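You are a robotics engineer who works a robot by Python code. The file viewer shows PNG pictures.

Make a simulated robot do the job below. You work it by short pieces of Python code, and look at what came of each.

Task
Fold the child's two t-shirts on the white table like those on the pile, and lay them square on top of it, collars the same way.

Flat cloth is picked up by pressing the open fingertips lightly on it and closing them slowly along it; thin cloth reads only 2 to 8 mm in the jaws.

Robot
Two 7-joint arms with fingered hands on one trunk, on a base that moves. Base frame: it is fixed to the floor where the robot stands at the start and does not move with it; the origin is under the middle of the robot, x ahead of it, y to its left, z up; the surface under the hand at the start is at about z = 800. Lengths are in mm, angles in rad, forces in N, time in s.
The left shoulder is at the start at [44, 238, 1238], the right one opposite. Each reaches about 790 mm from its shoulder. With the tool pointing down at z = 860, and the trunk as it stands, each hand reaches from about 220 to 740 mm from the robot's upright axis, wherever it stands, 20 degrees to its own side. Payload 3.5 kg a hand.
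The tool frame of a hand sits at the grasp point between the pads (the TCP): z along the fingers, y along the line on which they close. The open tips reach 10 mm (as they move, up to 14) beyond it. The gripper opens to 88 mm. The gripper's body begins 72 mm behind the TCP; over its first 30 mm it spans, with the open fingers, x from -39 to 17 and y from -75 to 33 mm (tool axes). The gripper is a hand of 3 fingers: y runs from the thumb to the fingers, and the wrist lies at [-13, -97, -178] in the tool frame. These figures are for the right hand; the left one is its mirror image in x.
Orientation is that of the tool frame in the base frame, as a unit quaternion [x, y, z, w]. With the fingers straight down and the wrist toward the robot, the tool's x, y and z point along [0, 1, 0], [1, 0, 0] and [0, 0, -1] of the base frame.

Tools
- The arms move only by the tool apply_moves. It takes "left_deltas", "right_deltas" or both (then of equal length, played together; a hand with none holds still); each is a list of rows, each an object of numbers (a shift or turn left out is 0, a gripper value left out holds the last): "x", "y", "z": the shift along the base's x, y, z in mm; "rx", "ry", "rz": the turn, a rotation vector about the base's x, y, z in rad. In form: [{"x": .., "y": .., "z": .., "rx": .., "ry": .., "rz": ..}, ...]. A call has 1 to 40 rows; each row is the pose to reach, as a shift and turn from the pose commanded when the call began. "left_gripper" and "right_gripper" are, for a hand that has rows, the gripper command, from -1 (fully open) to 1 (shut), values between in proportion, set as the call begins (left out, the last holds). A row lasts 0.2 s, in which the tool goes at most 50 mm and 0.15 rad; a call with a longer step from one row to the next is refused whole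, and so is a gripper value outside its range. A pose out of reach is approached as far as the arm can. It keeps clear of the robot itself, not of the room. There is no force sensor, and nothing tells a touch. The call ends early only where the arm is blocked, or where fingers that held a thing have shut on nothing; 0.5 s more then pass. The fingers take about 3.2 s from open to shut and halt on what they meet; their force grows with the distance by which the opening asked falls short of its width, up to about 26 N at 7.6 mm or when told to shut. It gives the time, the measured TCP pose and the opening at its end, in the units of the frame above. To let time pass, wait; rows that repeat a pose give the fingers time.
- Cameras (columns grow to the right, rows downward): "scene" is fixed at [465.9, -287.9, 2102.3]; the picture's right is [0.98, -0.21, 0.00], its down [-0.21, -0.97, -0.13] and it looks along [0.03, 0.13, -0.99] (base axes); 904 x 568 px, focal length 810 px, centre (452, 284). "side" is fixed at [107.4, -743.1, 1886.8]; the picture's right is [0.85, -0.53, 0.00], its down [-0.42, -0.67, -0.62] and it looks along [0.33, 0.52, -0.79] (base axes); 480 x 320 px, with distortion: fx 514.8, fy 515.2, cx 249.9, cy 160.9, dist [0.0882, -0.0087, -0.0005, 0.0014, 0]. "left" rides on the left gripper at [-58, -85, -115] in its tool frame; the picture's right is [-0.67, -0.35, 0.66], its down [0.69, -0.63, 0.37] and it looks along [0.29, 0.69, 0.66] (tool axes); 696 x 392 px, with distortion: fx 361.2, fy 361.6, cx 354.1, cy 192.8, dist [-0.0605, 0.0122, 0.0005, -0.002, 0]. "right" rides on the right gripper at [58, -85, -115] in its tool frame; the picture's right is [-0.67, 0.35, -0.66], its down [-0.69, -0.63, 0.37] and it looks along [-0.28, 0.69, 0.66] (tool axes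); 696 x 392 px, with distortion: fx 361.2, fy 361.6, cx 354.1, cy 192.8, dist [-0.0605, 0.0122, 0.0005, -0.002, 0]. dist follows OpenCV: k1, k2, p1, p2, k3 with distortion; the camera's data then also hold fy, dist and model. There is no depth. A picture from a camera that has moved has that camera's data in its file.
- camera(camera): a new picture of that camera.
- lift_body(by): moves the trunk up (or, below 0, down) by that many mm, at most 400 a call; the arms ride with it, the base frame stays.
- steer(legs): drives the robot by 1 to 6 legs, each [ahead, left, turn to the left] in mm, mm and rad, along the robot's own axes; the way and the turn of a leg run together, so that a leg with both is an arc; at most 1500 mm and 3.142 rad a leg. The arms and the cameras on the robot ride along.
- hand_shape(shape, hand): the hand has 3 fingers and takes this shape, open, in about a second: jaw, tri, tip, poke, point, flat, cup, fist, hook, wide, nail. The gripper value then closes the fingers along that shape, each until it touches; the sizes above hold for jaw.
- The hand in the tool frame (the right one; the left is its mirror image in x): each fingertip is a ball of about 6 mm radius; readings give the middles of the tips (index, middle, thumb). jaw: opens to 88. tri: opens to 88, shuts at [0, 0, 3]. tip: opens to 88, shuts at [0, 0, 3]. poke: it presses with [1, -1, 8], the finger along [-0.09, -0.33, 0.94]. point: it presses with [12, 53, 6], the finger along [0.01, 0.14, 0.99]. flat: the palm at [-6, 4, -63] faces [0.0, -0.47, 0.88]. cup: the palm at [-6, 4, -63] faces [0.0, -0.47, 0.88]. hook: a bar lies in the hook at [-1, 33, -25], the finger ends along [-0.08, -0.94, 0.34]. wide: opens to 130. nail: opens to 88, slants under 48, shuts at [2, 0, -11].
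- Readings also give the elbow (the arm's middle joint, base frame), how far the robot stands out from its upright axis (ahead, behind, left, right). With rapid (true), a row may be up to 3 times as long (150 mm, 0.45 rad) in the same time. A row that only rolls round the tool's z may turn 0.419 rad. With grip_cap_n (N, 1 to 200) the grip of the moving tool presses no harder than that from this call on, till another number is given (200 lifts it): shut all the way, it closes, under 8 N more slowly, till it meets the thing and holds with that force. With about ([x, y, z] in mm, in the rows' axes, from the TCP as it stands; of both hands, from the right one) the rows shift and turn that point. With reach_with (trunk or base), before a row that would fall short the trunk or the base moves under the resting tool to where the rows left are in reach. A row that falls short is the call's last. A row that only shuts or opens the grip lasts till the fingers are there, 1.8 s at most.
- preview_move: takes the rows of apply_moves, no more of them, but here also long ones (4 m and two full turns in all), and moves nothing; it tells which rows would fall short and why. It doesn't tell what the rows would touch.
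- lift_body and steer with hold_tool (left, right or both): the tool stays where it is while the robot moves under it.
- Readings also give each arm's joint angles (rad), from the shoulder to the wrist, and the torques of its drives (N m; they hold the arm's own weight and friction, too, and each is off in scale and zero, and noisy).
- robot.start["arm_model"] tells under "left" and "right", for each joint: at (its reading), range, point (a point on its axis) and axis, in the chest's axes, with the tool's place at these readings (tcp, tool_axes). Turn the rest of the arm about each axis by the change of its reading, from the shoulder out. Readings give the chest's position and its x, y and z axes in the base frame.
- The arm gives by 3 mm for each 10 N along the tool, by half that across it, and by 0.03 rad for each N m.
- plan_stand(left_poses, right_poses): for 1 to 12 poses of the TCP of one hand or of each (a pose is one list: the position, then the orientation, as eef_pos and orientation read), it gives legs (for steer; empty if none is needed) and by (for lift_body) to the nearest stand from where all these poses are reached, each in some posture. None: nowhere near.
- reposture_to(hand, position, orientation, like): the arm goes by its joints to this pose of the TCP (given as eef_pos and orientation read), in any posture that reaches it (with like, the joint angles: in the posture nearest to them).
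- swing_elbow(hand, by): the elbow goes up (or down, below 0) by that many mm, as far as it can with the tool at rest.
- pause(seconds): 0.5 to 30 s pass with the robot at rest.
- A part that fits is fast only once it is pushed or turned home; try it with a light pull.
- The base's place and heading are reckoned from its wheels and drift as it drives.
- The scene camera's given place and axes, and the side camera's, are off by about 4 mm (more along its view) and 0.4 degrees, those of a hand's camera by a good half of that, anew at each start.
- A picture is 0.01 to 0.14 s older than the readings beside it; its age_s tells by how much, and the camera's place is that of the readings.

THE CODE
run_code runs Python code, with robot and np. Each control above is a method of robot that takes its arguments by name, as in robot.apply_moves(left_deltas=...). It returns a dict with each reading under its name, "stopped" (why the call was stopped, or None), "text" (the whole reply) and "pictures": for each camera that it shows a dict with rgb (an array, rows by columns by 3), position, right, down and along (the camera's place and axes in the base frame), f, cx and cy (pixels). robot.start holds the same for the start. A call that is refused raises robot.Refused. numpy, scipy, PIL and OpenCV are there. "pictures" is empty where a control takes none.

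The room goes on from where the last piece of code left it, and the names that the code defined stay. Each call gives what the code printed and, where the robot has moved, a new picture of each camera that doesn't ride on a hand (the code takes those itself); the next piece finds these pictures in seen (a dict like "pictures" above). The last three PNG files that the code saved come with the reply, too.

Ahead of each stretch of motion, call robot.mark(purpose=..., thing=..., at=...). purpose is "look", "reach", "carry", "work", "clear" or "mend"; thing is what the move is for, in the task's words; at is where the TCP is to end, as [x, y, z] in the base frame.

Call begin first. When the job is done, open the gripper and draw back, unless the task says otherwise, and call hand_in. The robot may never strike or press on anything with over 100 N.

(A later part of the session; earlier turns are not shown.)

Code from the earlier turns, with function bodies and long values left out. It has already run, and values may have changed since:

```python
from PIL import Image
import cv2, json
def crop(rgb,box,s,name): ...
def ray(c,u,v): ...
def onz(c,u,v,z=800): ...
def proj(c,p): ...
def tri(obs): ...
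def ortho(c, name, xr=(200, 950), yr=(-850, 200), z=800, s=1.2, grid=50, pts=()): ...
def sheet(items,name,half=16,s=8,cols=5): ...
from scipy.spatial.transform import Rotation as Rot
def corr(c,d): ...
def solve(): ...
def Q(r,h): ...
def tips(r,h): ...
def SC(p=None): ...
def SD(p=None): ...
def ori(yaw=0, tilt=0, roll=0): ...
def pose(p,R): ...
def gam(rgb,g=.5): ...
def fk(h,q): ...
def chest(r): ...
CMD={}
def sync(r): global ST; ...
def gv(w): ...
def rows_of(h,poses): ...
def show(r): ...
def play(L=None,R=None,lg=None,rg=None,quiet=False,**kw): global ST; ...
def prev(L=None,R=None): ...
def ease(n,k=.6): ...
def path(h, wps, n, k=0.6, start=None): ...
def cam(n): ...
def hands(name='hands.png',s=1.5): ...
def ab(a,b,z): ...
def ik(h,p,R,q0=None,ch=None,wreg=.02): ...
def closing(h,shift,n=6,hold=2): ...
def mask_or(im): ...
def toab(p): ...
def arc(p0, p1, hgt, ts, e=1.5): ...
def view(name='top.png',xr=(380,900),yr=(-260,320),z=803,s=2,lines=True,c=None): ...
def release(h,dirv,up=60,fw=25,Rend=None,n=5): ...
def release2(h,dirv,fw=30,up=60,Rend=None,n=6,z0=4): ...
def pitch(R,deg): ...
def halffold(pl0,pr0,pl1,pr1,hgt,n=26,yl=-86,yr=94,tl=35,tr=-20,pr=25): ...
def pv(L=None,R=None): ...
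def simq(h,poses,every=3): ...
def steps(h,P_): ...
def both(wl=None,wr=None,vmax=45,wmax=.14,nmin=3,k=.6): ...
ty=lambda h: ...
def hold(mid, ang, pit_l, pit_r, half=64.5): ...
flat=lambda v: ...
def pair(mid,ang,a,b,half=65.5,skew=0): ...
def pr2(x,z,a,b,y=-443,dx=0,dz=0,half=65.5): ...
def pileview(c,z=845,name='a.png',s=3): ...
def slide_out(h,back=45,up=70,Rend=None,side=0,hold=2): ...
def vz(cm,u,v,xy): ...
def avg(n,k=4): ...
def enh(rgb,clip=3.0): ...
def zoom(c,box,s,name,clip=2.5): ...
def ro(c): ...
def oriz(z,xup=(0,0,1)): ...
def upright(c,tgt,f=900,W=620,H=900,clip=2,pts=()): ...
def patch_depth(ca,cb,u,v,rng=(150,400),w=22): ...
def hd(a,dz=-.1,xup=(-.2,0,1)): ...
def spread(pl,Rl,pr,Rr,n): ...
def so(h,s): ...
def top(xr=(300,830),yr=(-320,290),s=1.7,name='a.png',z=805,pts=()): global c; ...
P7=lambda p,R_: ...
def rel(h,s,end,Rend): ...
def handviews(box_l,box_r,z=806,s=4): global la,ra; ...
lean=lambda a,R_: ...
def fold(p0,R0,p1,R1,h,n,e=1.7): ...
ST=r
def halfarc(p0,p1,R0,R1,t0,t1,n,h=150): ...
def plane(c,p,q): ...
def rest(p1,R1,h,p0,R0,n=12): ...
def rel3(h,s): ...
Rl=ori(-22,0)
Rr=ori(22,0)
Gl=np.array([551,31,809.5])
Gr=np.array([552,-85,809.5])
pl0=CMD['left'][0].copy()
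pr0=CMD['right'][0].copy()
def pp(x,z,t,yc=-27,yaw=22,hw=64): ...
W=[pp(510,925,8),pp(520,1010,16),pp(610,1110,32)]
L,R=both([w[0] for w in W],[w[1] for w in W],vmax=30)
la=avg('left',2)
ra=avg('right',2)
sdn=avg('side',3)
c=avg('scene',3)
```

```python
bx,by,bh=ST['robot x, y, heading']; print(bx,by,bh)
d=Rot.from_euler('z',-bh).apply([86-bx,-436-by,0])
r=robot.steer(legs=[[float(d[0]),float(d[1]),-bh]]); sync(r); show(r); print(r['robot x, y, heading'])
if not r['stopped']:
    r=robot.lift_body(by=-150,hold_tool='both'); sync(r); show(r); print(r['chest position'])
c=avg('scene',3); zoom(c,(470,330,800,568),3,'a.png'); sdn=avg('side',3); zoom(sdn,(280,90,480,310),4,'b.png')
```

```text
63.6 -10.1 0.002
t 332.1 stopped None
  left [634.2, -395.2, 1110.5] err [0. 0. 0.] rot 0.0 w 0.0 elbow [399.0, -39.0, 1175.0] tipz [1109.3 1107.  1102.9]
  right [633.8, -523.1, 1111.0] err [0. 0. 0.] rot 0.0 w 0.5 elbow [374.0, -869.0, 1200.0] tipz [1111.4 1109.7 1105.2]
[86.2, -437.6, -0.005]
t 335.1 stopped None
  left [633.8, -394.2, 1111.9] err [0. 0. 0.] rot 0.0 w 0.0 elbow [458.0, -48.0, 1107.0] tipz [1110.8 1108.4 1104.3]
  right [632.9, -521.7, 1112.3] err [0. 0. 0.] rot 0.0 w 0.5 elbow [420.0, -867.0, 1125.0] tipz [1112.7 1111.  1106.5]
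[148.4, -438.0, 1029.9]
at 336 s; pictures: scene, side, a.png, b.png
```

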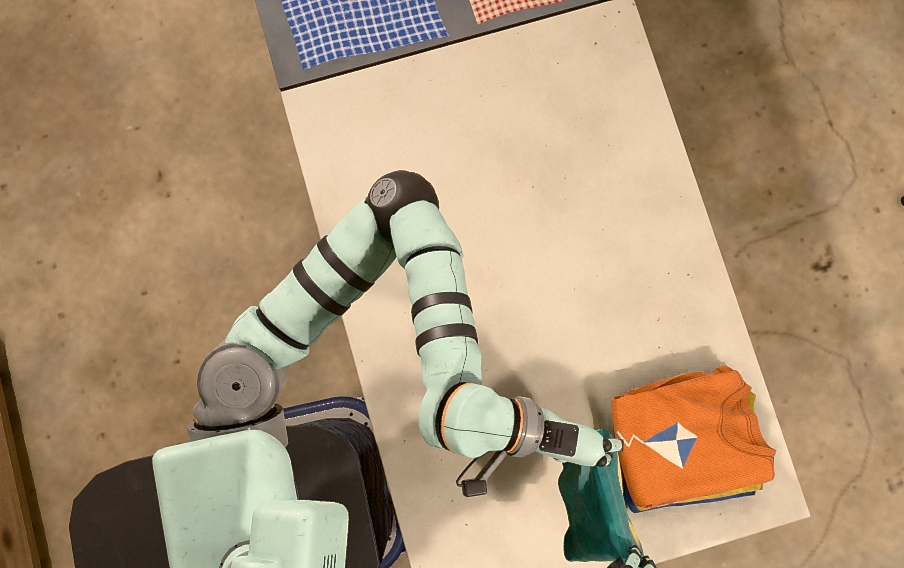

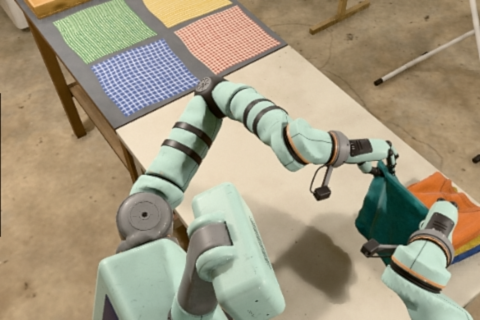

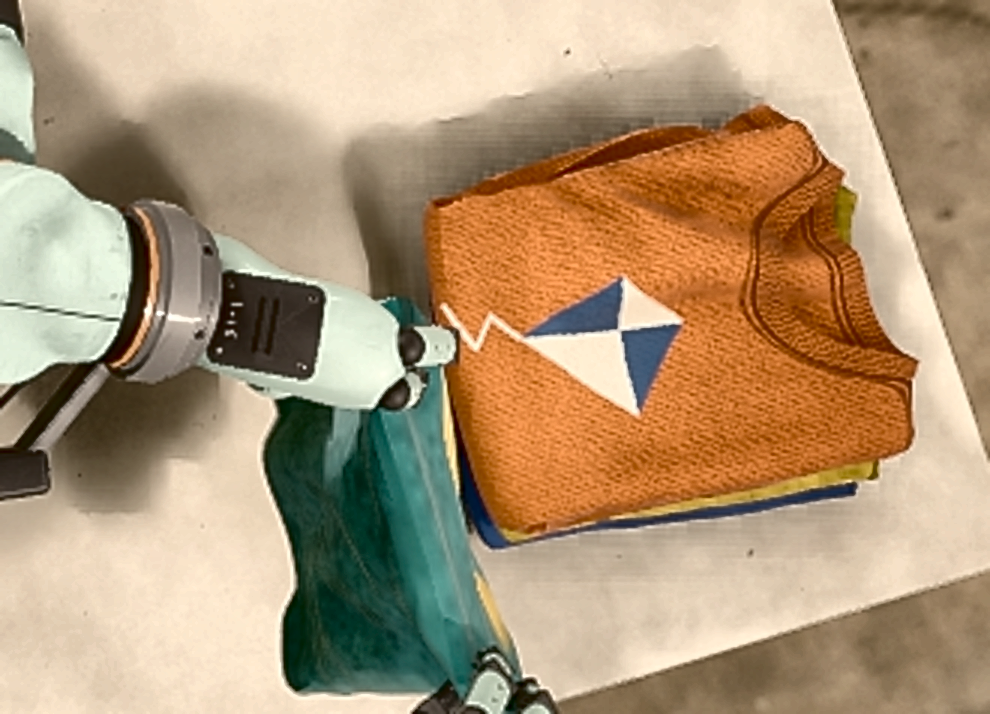

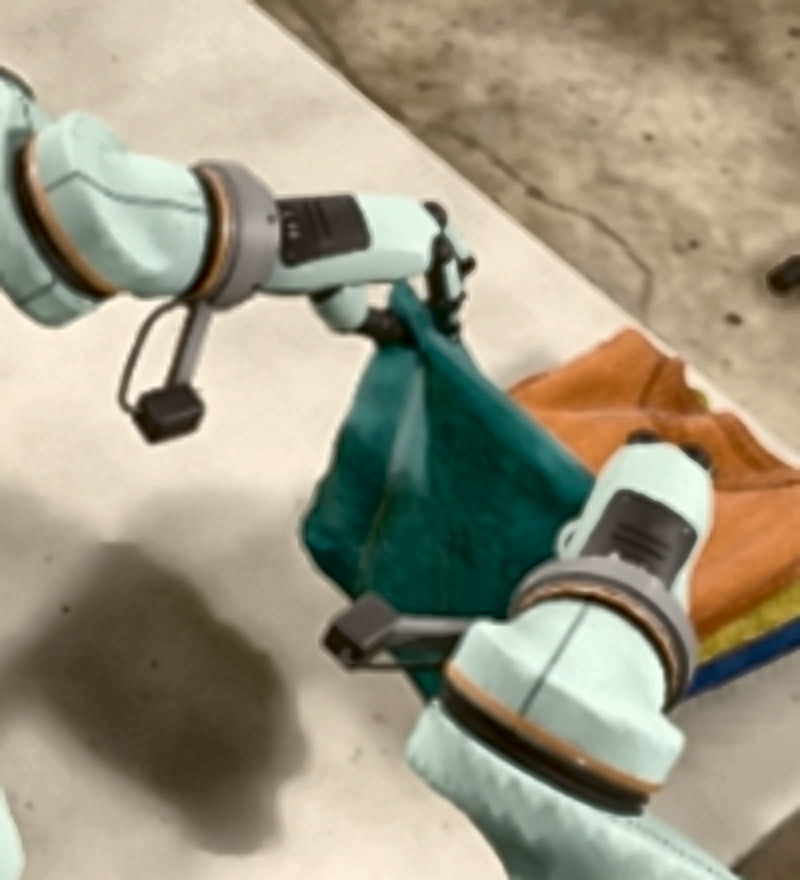

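```python
print('hem left',tri([(c,470+266/3,330+458/3),(sdn,280+305/4,90+535/4)]))
print('hem right on z',[onz(c,470+290/3,330+688/3,z).round(0) for z in (910,925)])
sd0=None
# overlay known robot points
im=np.array(Image.fromarray(c['rgb']).crop((440,380,680,568))); s=4; im=cv2.resize(im,None,fx=s,fy=s,interpolation=cv2.INTER_CUBIC)
la=avg('left',2); ra=avg('right',2)
P_=list(tips(ST,'left'))+list(tips(ST,'right'))+[la['position']]
for p_ in P_:
    u,v=proj(c,p_); cv2.circle(im,(int((u-440+.5)*s),int((v-380+.5)*s)),4,(255,0,255),-1)
Image.fromarray(im).save('a.png')
im=np.array(Image.fromarray(sdn['rgb']).crop((290,120,480,280))); s=5; im=cv2.resize(im,None,fx=s,fy=s,interpolation=cv2.INTER_CUBIC)
for p_ in P_+[ra['position']]:
    u,v=proj(sdn,p_); cv2.circle(im,(int((u-290+.5)*s),int((v-120+.5)*s)),4,(255,0,255),-1)
Image.fromarray(im).save('b.png')
# heights of the orange top from the earlier clear side picture (pixels read at 7x from (360,155))
S=lambda u,v:(360+u/7-.43,155+v/7-.43)
O=lambda x,y:proj(c,[x,y,868])
for nm,(x,y),(u,v) in (('kite top',(812,-424),(543,412)),('kite mid',(780,-422),(463,445)),('kite low',(732,-415),(340,483)),('kite L',(789,-397),(425,357)),('kite R',(779,-464),(556,540)),('collar V',(849,-425),(640,380)),('L collar tip',(910,-370),(632,178))):
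    p_,e=tri([(c,*O(x,y)),(sdn,*S(u,v))]); print(nm,p_.round(0),e)
Image.fromarray(np.vstack([enh(gam(la['rgb'],.75),2),enh(gam(ra['rgb'],.75),2)])).save('c.png')
```

```text
hem left (array([ 568.97309362, -418.47829036, 1014.28944109]), [array([-9. , -4.7]), array([6.8, 0.2])])
hem right on z [array([ 577., -546.,  910.]), array([ 575., -543.,  925.])]
kite top [ 816. -426.  855.] [array([0.4, 0.2]), array([-0.3, -0. ])]
kite mid [ 783. -423.  859.] [array([0.2, 0.1]), array([-0.1, -0. ])]
kite low [ 733. -416.  868.] [array([0.5, 0.3]), array([-0.4, -0. ])]
kite L [ 788. -396.  873.] [array([-0.2, -0.1]), array([ 0.2, -0. ])]
kite R [ 781. -465.  861.] [array([0.2, 0.1]), array([-0.1, -0. ])]
collar V [ 858. -429.  845.] [array([1.4, 0.8]), array([-1.1, -0. ])]
L collar tip [ 916. -371.  849.] [array([-0.4, -0.2]), array([ 0.3, -0. ])]
at 336 s; pictures: a.png, b.png, c.png
```

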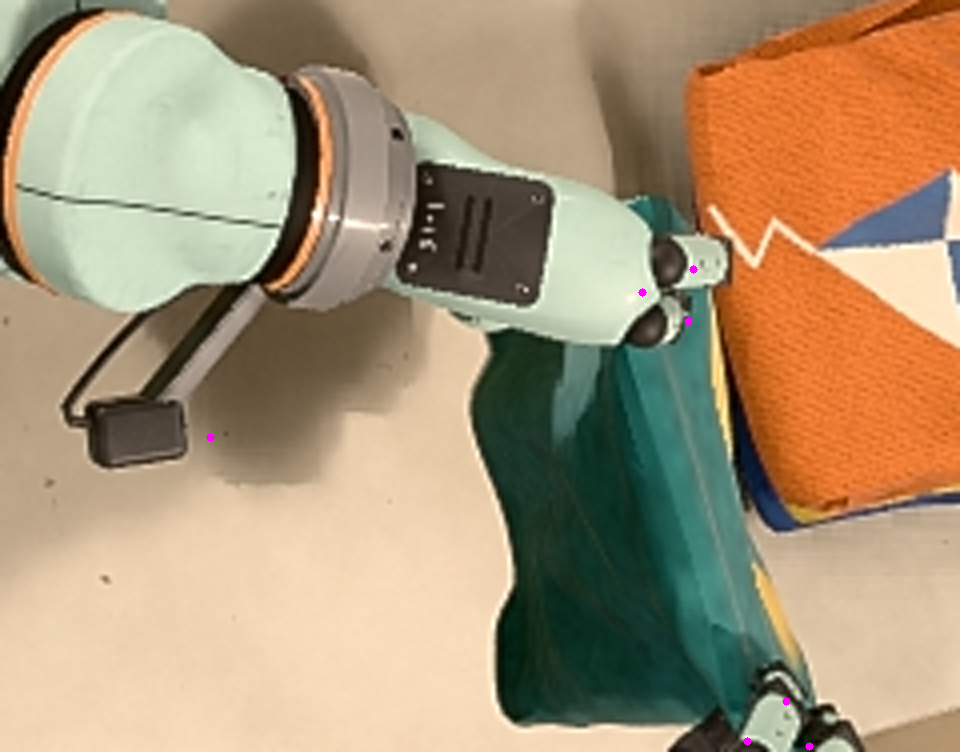

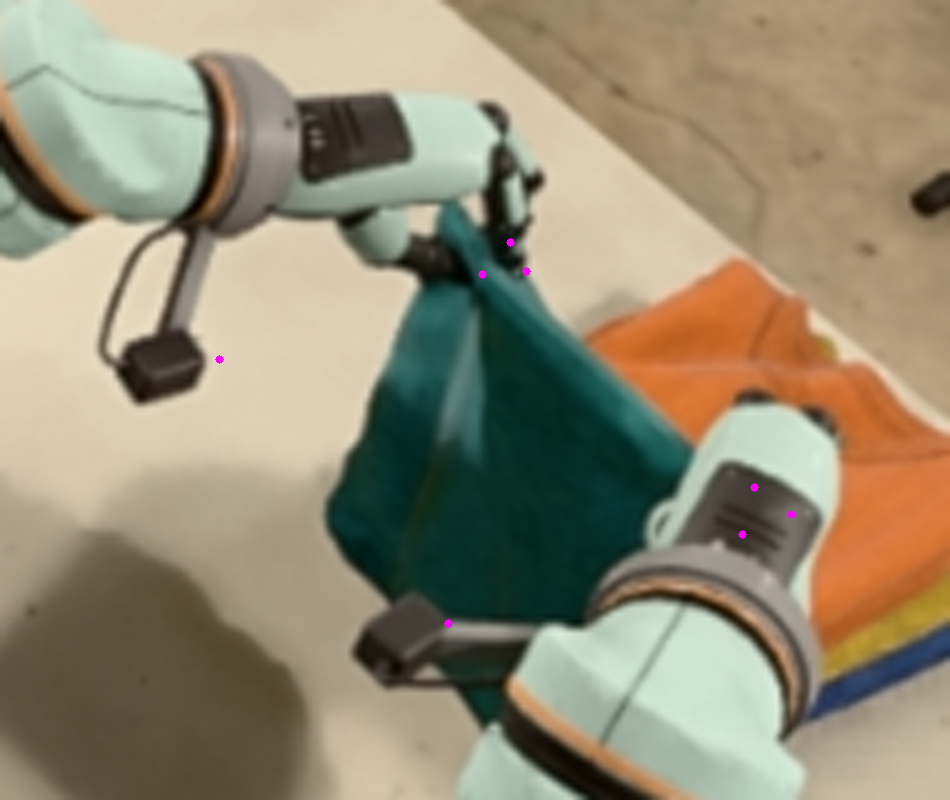

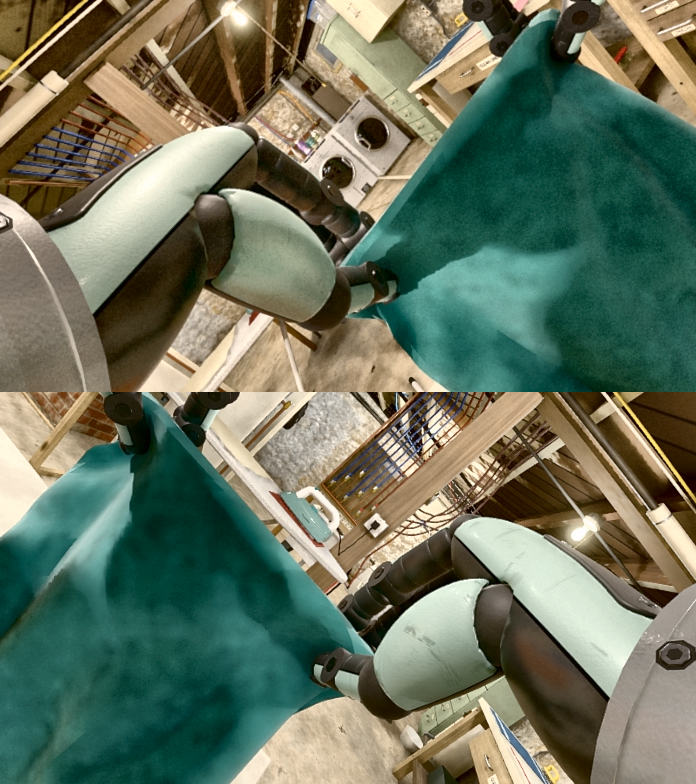

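```python
im=np.array(Image.fromarray(c['rgb']).crop((520,420,680,568))); s=5; im=cv2.resize(im,None,fx=s,fy=s,interpolation=cv2.INTER_CUBIC); im=enh(gam(im,.75),2)
for (u,v) in ((328,520),(390,592),(484,720)):
    uu,vv=290+u/5-.5,120+v/5-.5
    for z in range(890,970,10):
        p_=onz(sdn,uu,vv,z); q=proj(c,p_); cv2.circle(im,(int((q[0]-520+.5)*s),int((q[1]-420+.5)*s)),5 if z==920 else 3,(255,0,255),-1)
    print([onz(sdn,uu,vv,z).round(0) for z in (910,920,930,940)])
Image.fromarray(im).save('a.png')
def pq(x,z,t,yaw=20,hw=64,rot=-3):
    Rz=Rot.from_euler('z',rot,degrees=True); m=np.array([x,-436-(x-806)*np.tan(np.radians(3)),z*1.])
    return (m+Rz.apply([0,hw,0]),ori(rot-yaw,t)),(m-Rz.apply([0,hw,0]),ori(rot+yaw,t))
W=[pq(800,1105,50),pq(930,1095,62),pq(968,1070,64)]
L,R=both([w[0] for w in W],[w[1] for w in W],vmax=32)
print(pv(L,R),len(L)); simq('left',L,5); simq('right',R,5)
```

```text
[array([ 610., -369.,  910.]), array([ 605., -373.,  920.]), array([ 600., -377.,  930.]), array([ 595., -381.,  940.])]
[array([ 610., -411.,  910.]), array([ 605., -415.,  920.]), array([ 600., -418.,  930.]), array([ 594., -421.,  940.])]
[array([ 604., -477.,  910.]), array([ 599., -480.,  920.]), array([ 593., -483.,  930.]), array([ 588., -486.,  940.])]
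every row is in reach 15
left 4 [ 1.68  1.01 -0.78  1.91  1.02 -1.27  1.34] 0.0 [ 467.  -45. 1057.]
left 9 [ 1.64  0.76 -0.8   1.28  0.51 -0.58  1.06] 0.0 [ 497. -107. 1020.]
left 14 [ 1.79  0.41 -0.79  0.42  0.19  0.09  0.87] 0.0 [ 513. -219. 1033.]
right 4 [ 1.78  1.06 -0.93  1.93  0.99 -1.29  1.48] 0.0 [ 458. -834. 1084.]
right 9 [ 1.72  0.79 -0.96  1.34  0.37 -0.72  1.39] 0.0 [ 493. -772. 1041.]
right 14 [ 1.71  0.44 -0.69  0.65 -0.31 -0.17  1.39] 0.0 [ 509. -678. 1012.]
at 336 s; pictures: scene, side, a.png
```

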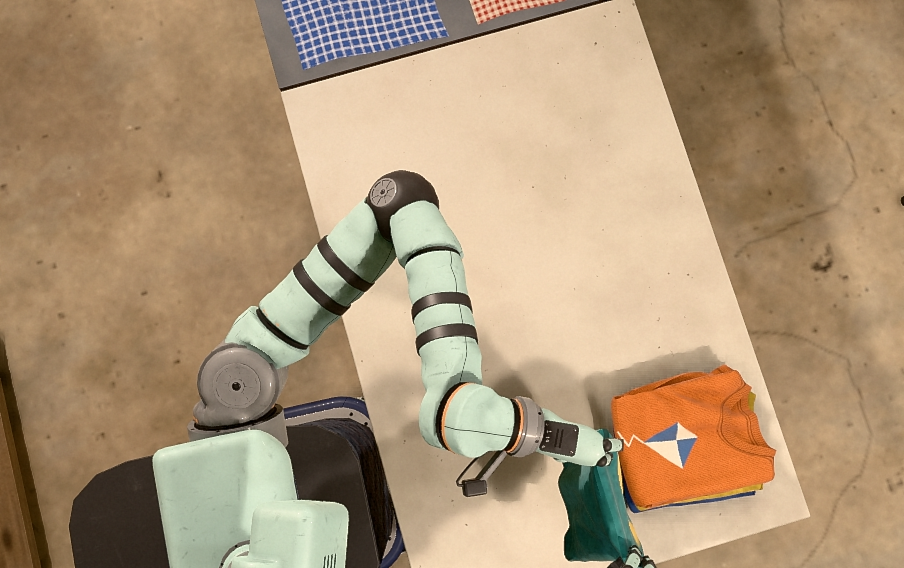

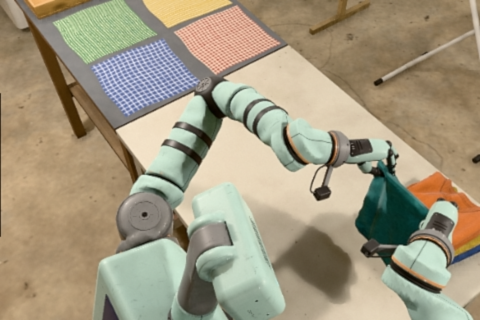

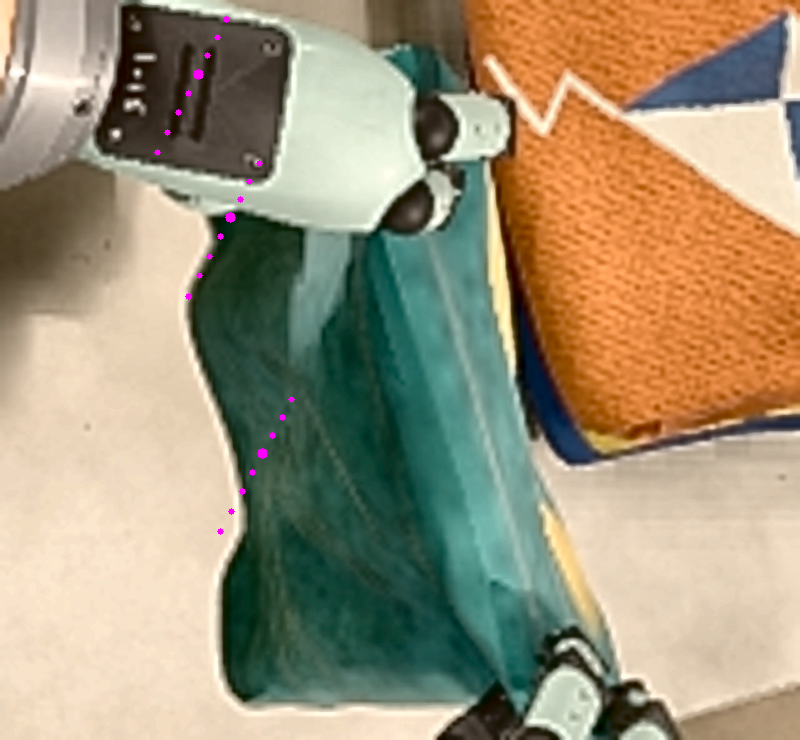

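```python
W=[pq(800,1098,50),pq(915,1080,61),pq(958,1050,65)]
L,R=both([w[0] for w in W],[w[1] for w in W],vmax=30)
print(pv(L,R),len(L))
r=play(L,R)
robot.pause(seconds=0.5)
c=avg('scene',3); zoom(c,(600,340,904,568),3.4,'a.png'); sdn=avg('side',3); zoom(sdn,(360,140,480,300),6,'b.png')
la=avg('left',2); ra=avg('right',2)
Image.fromarray(np.vstack([enh(gam(la['rgb'],.75),2),enh(gam(ra['rgb'],.75),2)])).save('c.png')
```

```text
every row is in reach 16
t 340.1 stopped None
  left [963.2, -380.3, 1048.3] err [ 1.9 -0.2 -1.7] rot 0.007 w 0.0 elbow [509.0, -195.0, 996.0] tipz [1050.5 1049.3 1037.9]
  right [957.5, -506.9, 1047.0] err [ 2.8  1.  -3. ] rot 0.007 w 0.3 elbow [504.0, -694.0, 987.0] tipz [1052.7 1049.7 1039.5]
at 341 s; pictures: scene, side, a.png, b.png, c.png
```

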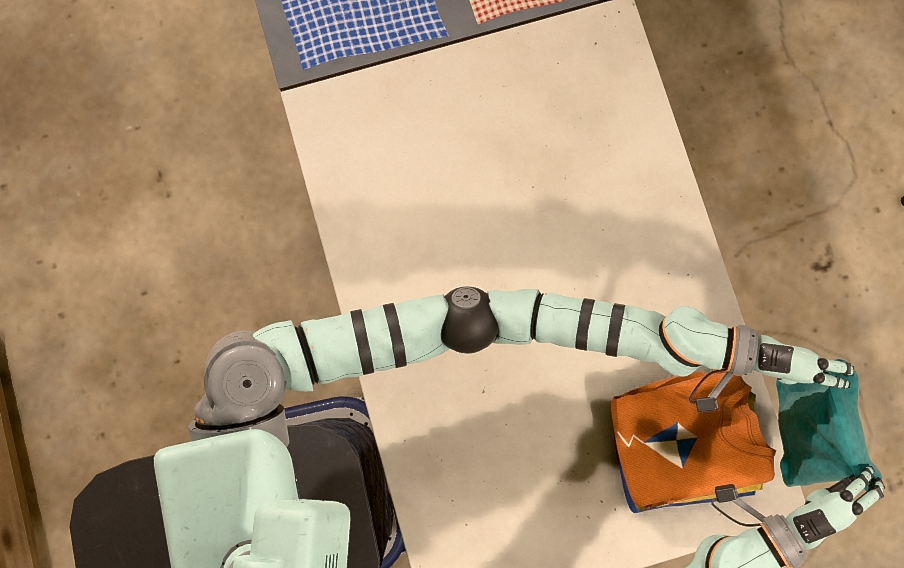

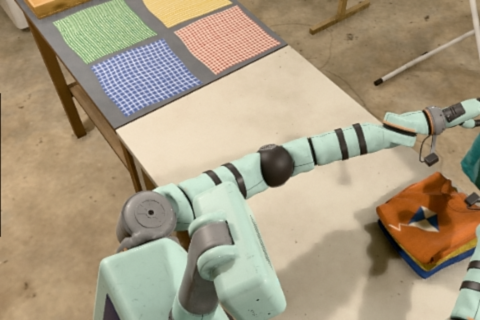

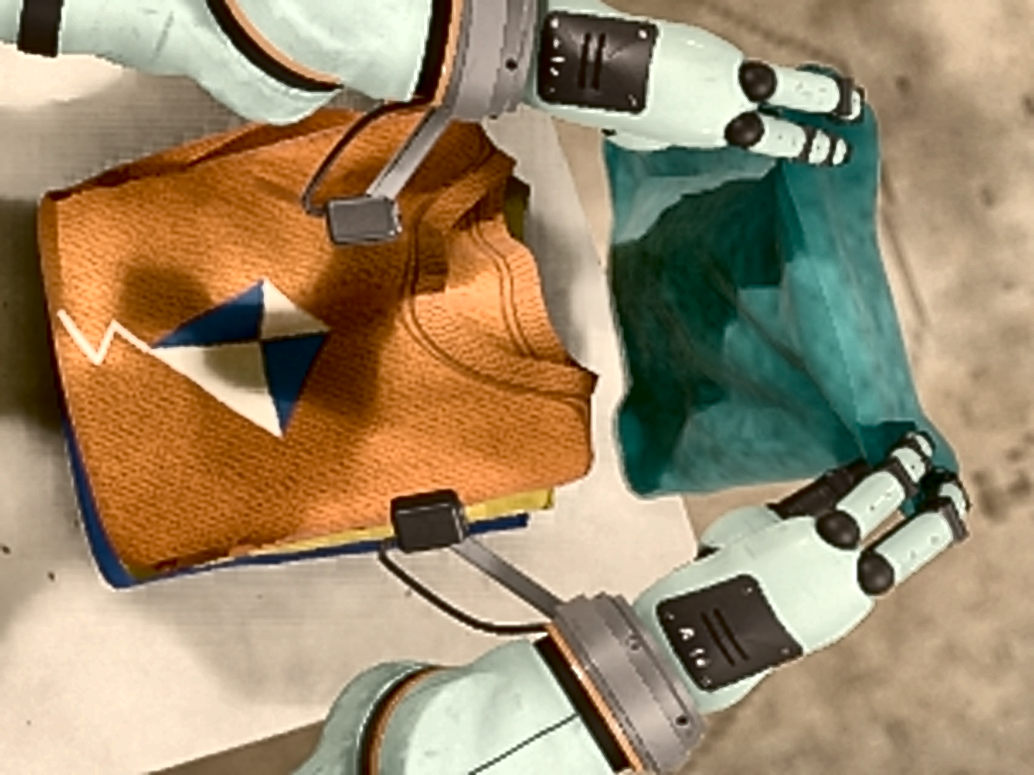

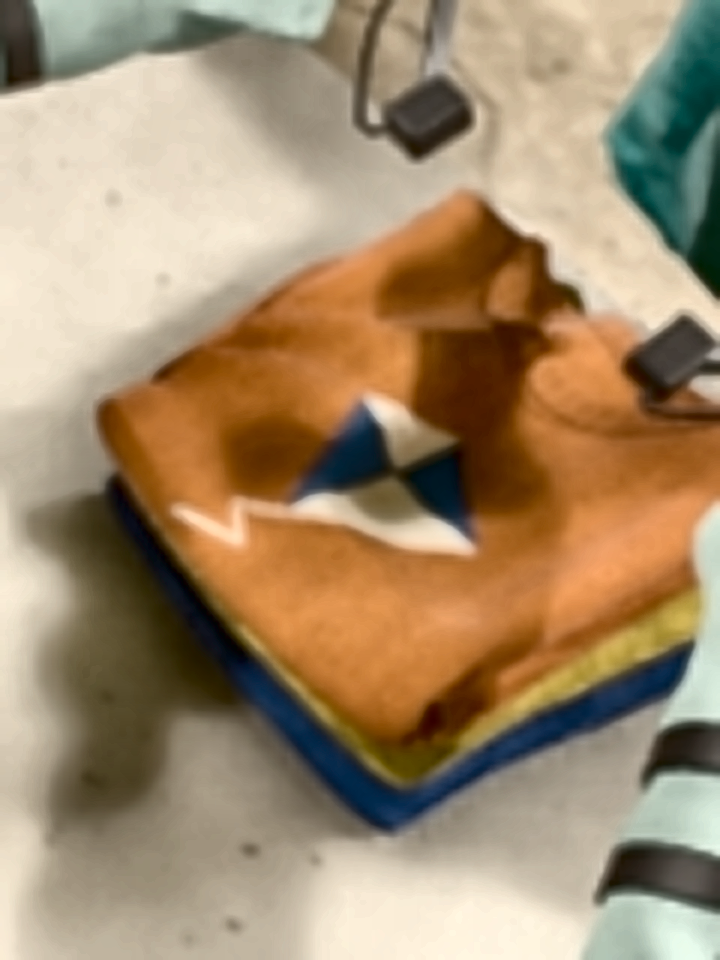

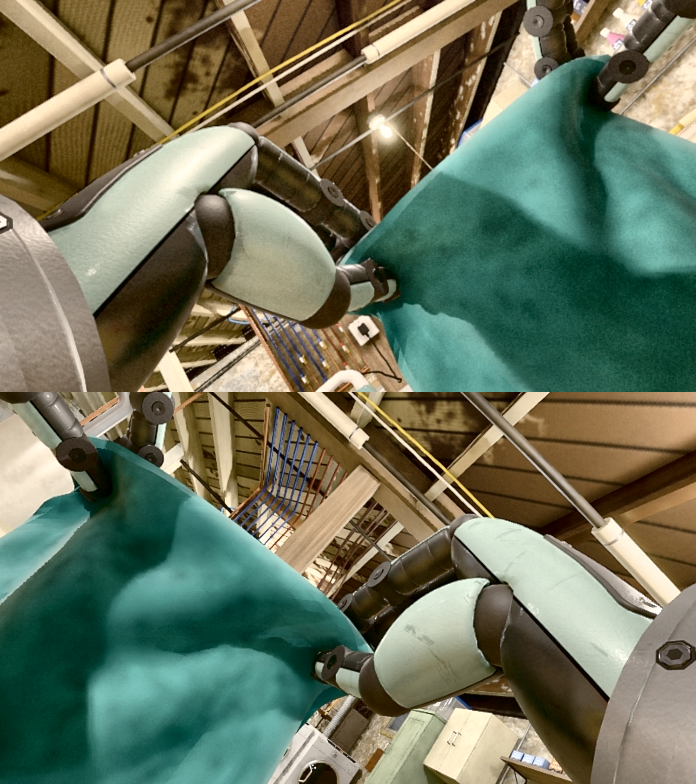

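```python
print(tri([(c,777,378),(sdn,460.8,163)]))
for z in (865,875,885): print(z,onz(sdn,460.8,163,z).round(0),[onz(c,600+u/3.4-.4,340+v/3.4-.4,z).round(0) for u,v in ((605,150),(610,280),(628,380),(615,420),(630,493))])
print([onz(c,600+u/3.4-.4,340+v/3.4-.4,848).round(0) for u,v in ((515,160),(535,260),(597,375),(592,470))])
W=[pq(952,1018,65),pq(930,1014,63),pq(895,1008,60),pq(845,982,55),pq(795,940,49),pq(755,906,44),pq(726,888,40)]
L,R=both([w[0] for w in W],[w[1] for w in W],vmax=22)
print(pv(L,R),len(L)); simq('left',L,4); simq('right',R,4)
```

```text
(array([ 941.89478045, -363.4505711 ,  891.543458  ]), [array([-0.6, -0.3]), array([ 0.5, -0. ])])
865 [ 963. -353.  865.] [array([ 952., -374.,  865.]), array([ 939., -430.,  865.]), array([ 935., -473.,  865.]), array([ 925., -489.,  865.]), array([ 923., -520.,  865.])]
875 [ 955. -357.  875.] [array([ 948., -374.,  875.]), array([ 935., -429.,  875.]), array([ 931., -472.,  875.]), array([ 921., -487.,  875.]), array([ 919., -519.,  875.])]
885 [ 946. -360.  885.] [array([ 944., -373.,  885.]), array([ 931., -428.,  885.]), array([ 927., -470.,  885.]), array([ 917., -486.,  885.]), array([ 915., -517.,  885.])]
[array([ 918., -371.,  848.]), array([ 915., -416.,  848.]), array([ 928., -471.,  848.]), array([ 915., -510.,  848.])]
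every row is in reach 19
left 3 [ 1.51  0.43 -0.51  0.83  0.02 -0.1   0.85] 0.0 [ 503. -181.  955.]
left 7 [ 1.32  0.6  -0.56  1.38  0.25 -0.53  0.95] 0.0 [ 479. -117.  918.]
left 11 [ 1.15  0.67 -0.56  1.7   0.36 -0.81  1.02] 0.0 [449. -83. 885.]
left 15 [ 1.03  0.7  -0.57  1.9   0.43 -0.99  1.07] 0.0 [425. -65. 864.]
left 18 [ 0.99  0.72 -0.58  1.98  0.48 -1.1   1.1 ] 0.0 [416. -58. 858.]
right 3 [ 1.5   0.48 -0.64  0.94 -0.38 -0.31  1.46] 0.0 [ 499. -710.  956.]
right 7 [ 1.4   0.69 -0.77  1.44  0.07 -0.71  1.4 ] 0.0 [ 480. -773.  945.]
right 11 [ 1.27  0.75 -0.78  1.74  0.23 -0.98  1.41] 0.0 [ 459. -802.  921.]
right 15 [ 1.17  0.77 -0.8   1.93  0.33 -1.17  1.45] 0.0 [ 442. -815.  901.]
right 18 [ 1.14  0.78 -0.8   2.01  0.4  -1.27  1.46] 0.0 [ 435. -819.  894.]
at 341 s; pictures: scene, side
```

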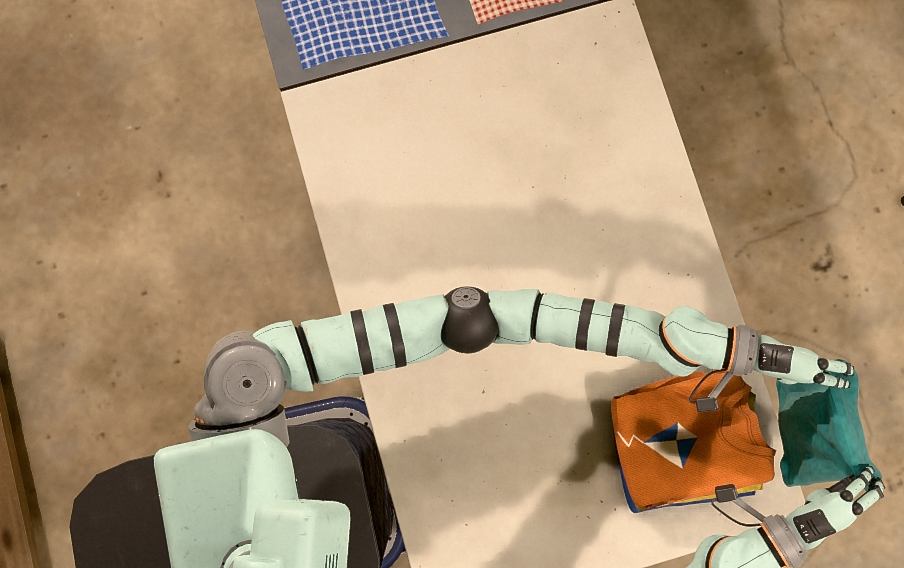

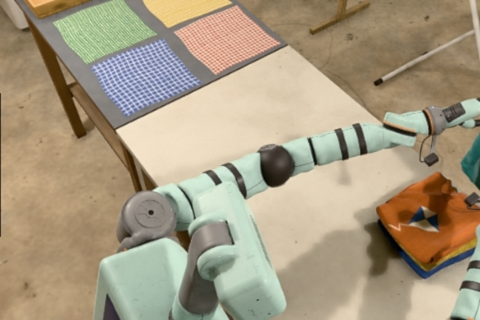

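```python
W=[pq(962,1030,65,rot=2),pq(960,1003,65,rot=2),pq(928,1000,63,rot=0),pq(885,997,59,rot=-2)]
L,R=both([w[0] for w in W],[w[1] for w in W],vmax=15)
print(pv(L,R),len(L)); simq('left',L,4); simq('right',R,4)
r=play(L,R)
r=robot.swing_elbow(hand='left',by=90); ST=r; show(r)
r=robot.swing_elbow(hand='right',by=50); ST=r; show(r)
c=avg('scene',3); zoom(c,(580,330,884,558),3.4,'a.png'); sdn=avg('side',3); zoom(sdn,(360,130,480,290),6,'b.png')
```

```text
every row is in reach 15
left 3 [ 1.55  0.32 -0.31  0.72 -0.15 -0.12  0.8 ] 0.0 [ 506. -213.  961.]
left 7 [ 1.45  0.33 -0.33  0.85 -0.12 -0.16  0.8 ] 0.0 [ 497. -200.  933.]
left 11 [ 1.34  0.48 -0.46  1.19  0.13 -0.4   0.85] 0.0 [ 485. -152.  913.]
left 14 [ 1.31  0.53 -0.49  1.3   0.21 -0.48  0.86] 0.0 [ 481. -136.  910.]
right 3 [ 1.61  0.37 -0.44  0.6  -0.61  0.05  1.34] 0.0 [ 507. -672.  980.]
right 7 [ 1.49  0.44 -0.54  0.83 -0.45 -0.12  1.35] 0.0 [ 499. -699.  950.]
right 11 [ 1.42  0.6  -0.71  1.22 -0.1  -0.47  1.36] 0.0 [ 487. -749.  942.]
right 14 [ 1.4   0.64 -0.73  1.34 -0.   -0.59  1.35] 0.0 [ 483. -762.  941.]
t 344.7 stopped None
  left [887.7, -376.3, 995.0] err [ 0.5 -0.1 -2. ] rot 0.003 w 0.0 elbow [478.0, -133.0, 913.0] tipz [996.7 995.2 984.9]
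  right [883.8, -503.5, 994.8] err [ 1.   0.6 -2.2] rot 0.002 w 0.0 elbow [483.0, -772.0, 963.0] tipz [1000.   996.3  987. ]
t 346.0 stopped None
  left [888.3, -376.1, 995.1] err [ 1.1  0.1 -1.9] rot 0.005 w 0.0 elbow [488.0, -94.0, 1000.0] tipz [996.8 995.3 984.9]
  right [884.3, -503.6, 994.7] err [ 1.5  0.5 -2.3] rot 0.004 w 0.0 elbow [482.0, -772.0, 963.0] tipz [999.9 996.2 986.9]
t 347.0 stopped None
  left [888.1, -376.0, 994.9] err [ 0.9  0.2 -2.1] rot 0.005 w 0.0 elbow [489.1, -93.0, 1000.0] tipz [996.6 995.1 984.7]
  right [884.4, -503.7, 994.7] err [ 1.6  0.4 -2.3] rot 0.002 w 0.0 elbow [488.0, -782.0, 1015.0] tipz [999.9 996.2 986.9]
at 348 s; pictures: scene, side, a.png, b.png
```

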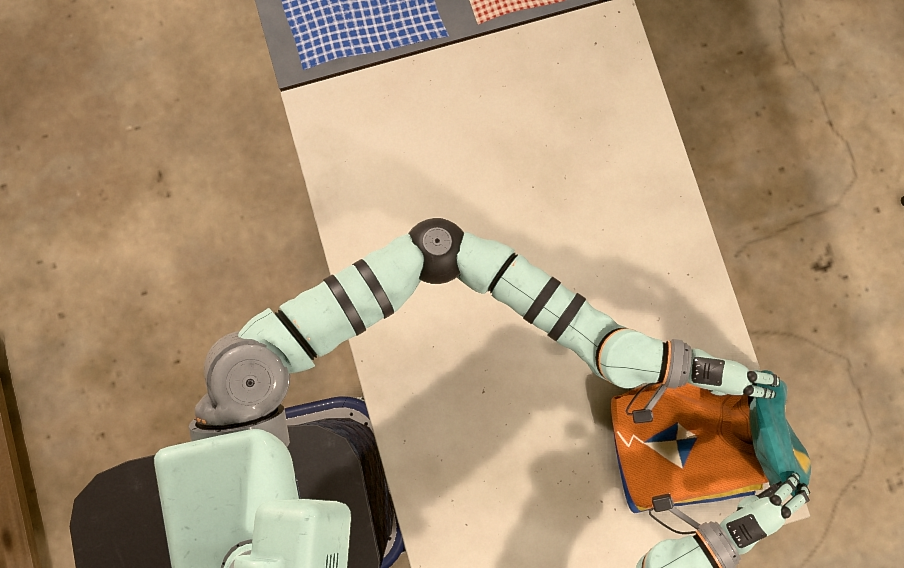

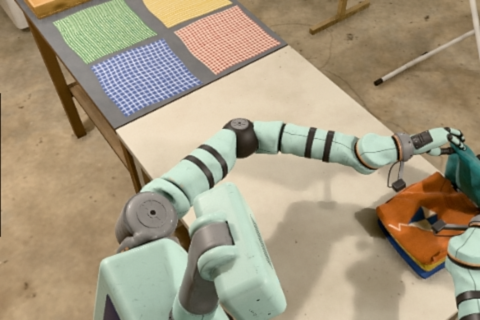

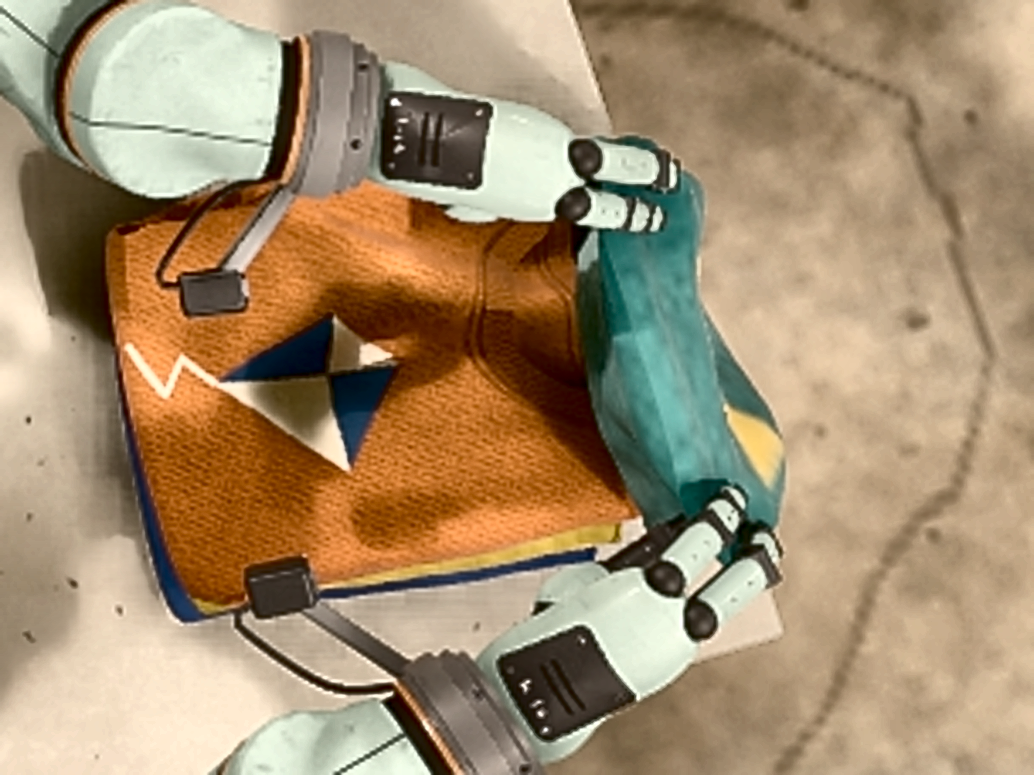

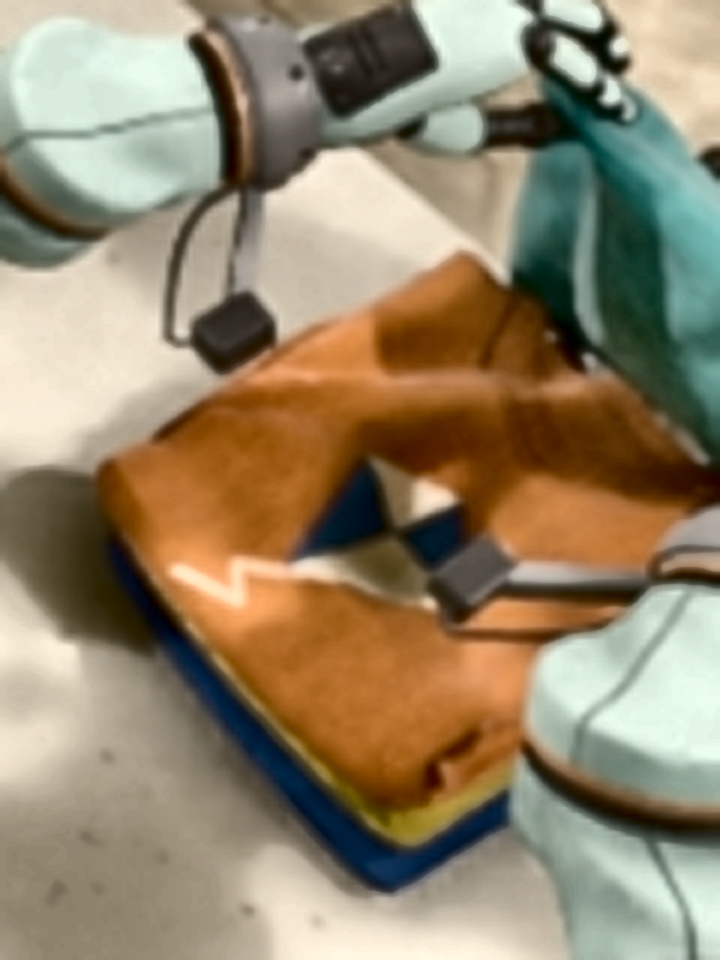

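```python
W=[pq(845,977,55),pq(795,940,49),pq(760,910,44),pq(738,895,41)]
L,R=both([w[0] for w in W],[w[1] for w in W],vmax=18)
print(pv(L,R),len(L)); simq('left',L,4); simq('right',R,4)
r=play(L,R)
c=avg('scene',3); im=ortho(c,None,xr=(660,980),yr=(-590,-290),z=880,s=2.8,grid=25); Image.fromarray(enh(gam(im,.85),1.5)).save('a.png')
sdn=avg('side',3); zoom(sdn,(350,130,480,290),6,'b.png')
la=avg('left',2); ra=avg('right',2)
Image.fromarray(np.vstack([enh(gam(la['rgb'],.75),2),enh(gam(ra['rgb'],.75),2)])).resize((1044,1176),Image.BICUBIC).save('c.png')
```

```text
every row is in reach 14
left 3 [ 1.57  0.89 -1.16  1.51 -0.01 -0.64  1.81] 0.0 [ 482.  -68. 1004.]
left 7 [ 1.53  0.99 -1.21  1.76  0.15 -0.81  1.8 ] 0.0 [ 467.  -41. 1004.]
left 11 [ 1.5   1.04 -1.25  1.92  0.27 -0.94  1.8 ] 0.0 [ 457.  -27. 1003.]
left 13 [ 1.5   1.05 -1.26  1.96  0.31 -0.98  1.8 ] 0.0 [ 454.  -23. 1003.]
right 3 [ 1.63  0.88 -1.24  1.55  0.05 -0.84  1.91] 0.0 [ 482. -801. 1015.]
right 7 [ 1.58  0.94 -1.26  1.79  0.21 -1.03  1.9 ] 0.0 [ 471. -821. 1010.]
right 11 [ 1.54  0.97 -1.28  1.94  0.34 -1.17  1.91] 0.0 [ 465. -831. 1003.]
right 13 [ 1.54  0.98 -1.29  1.98  0.37 -1.21  1.91] 0.0 [ 463. -833. 1002.]
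t 350.9 stopped None
  left [741.6, -368.1, 893.0] err [ 0.3  0.4 -2. ] rot 0.002 w 0.0 elbow [449.0, -23.0, 1006.0] tipz [892.8 890.3 884.1]
  right [735.4, -495.9, 893.3] err [ 0.7  0.4 -1.7] rot 0.005 w 0.0 elbow [460.0, -833.0, 1001.0] tipz [894.  891.6 884.8]
at 352 s; pictures: scene, side, a.png, b.png, c.png
```

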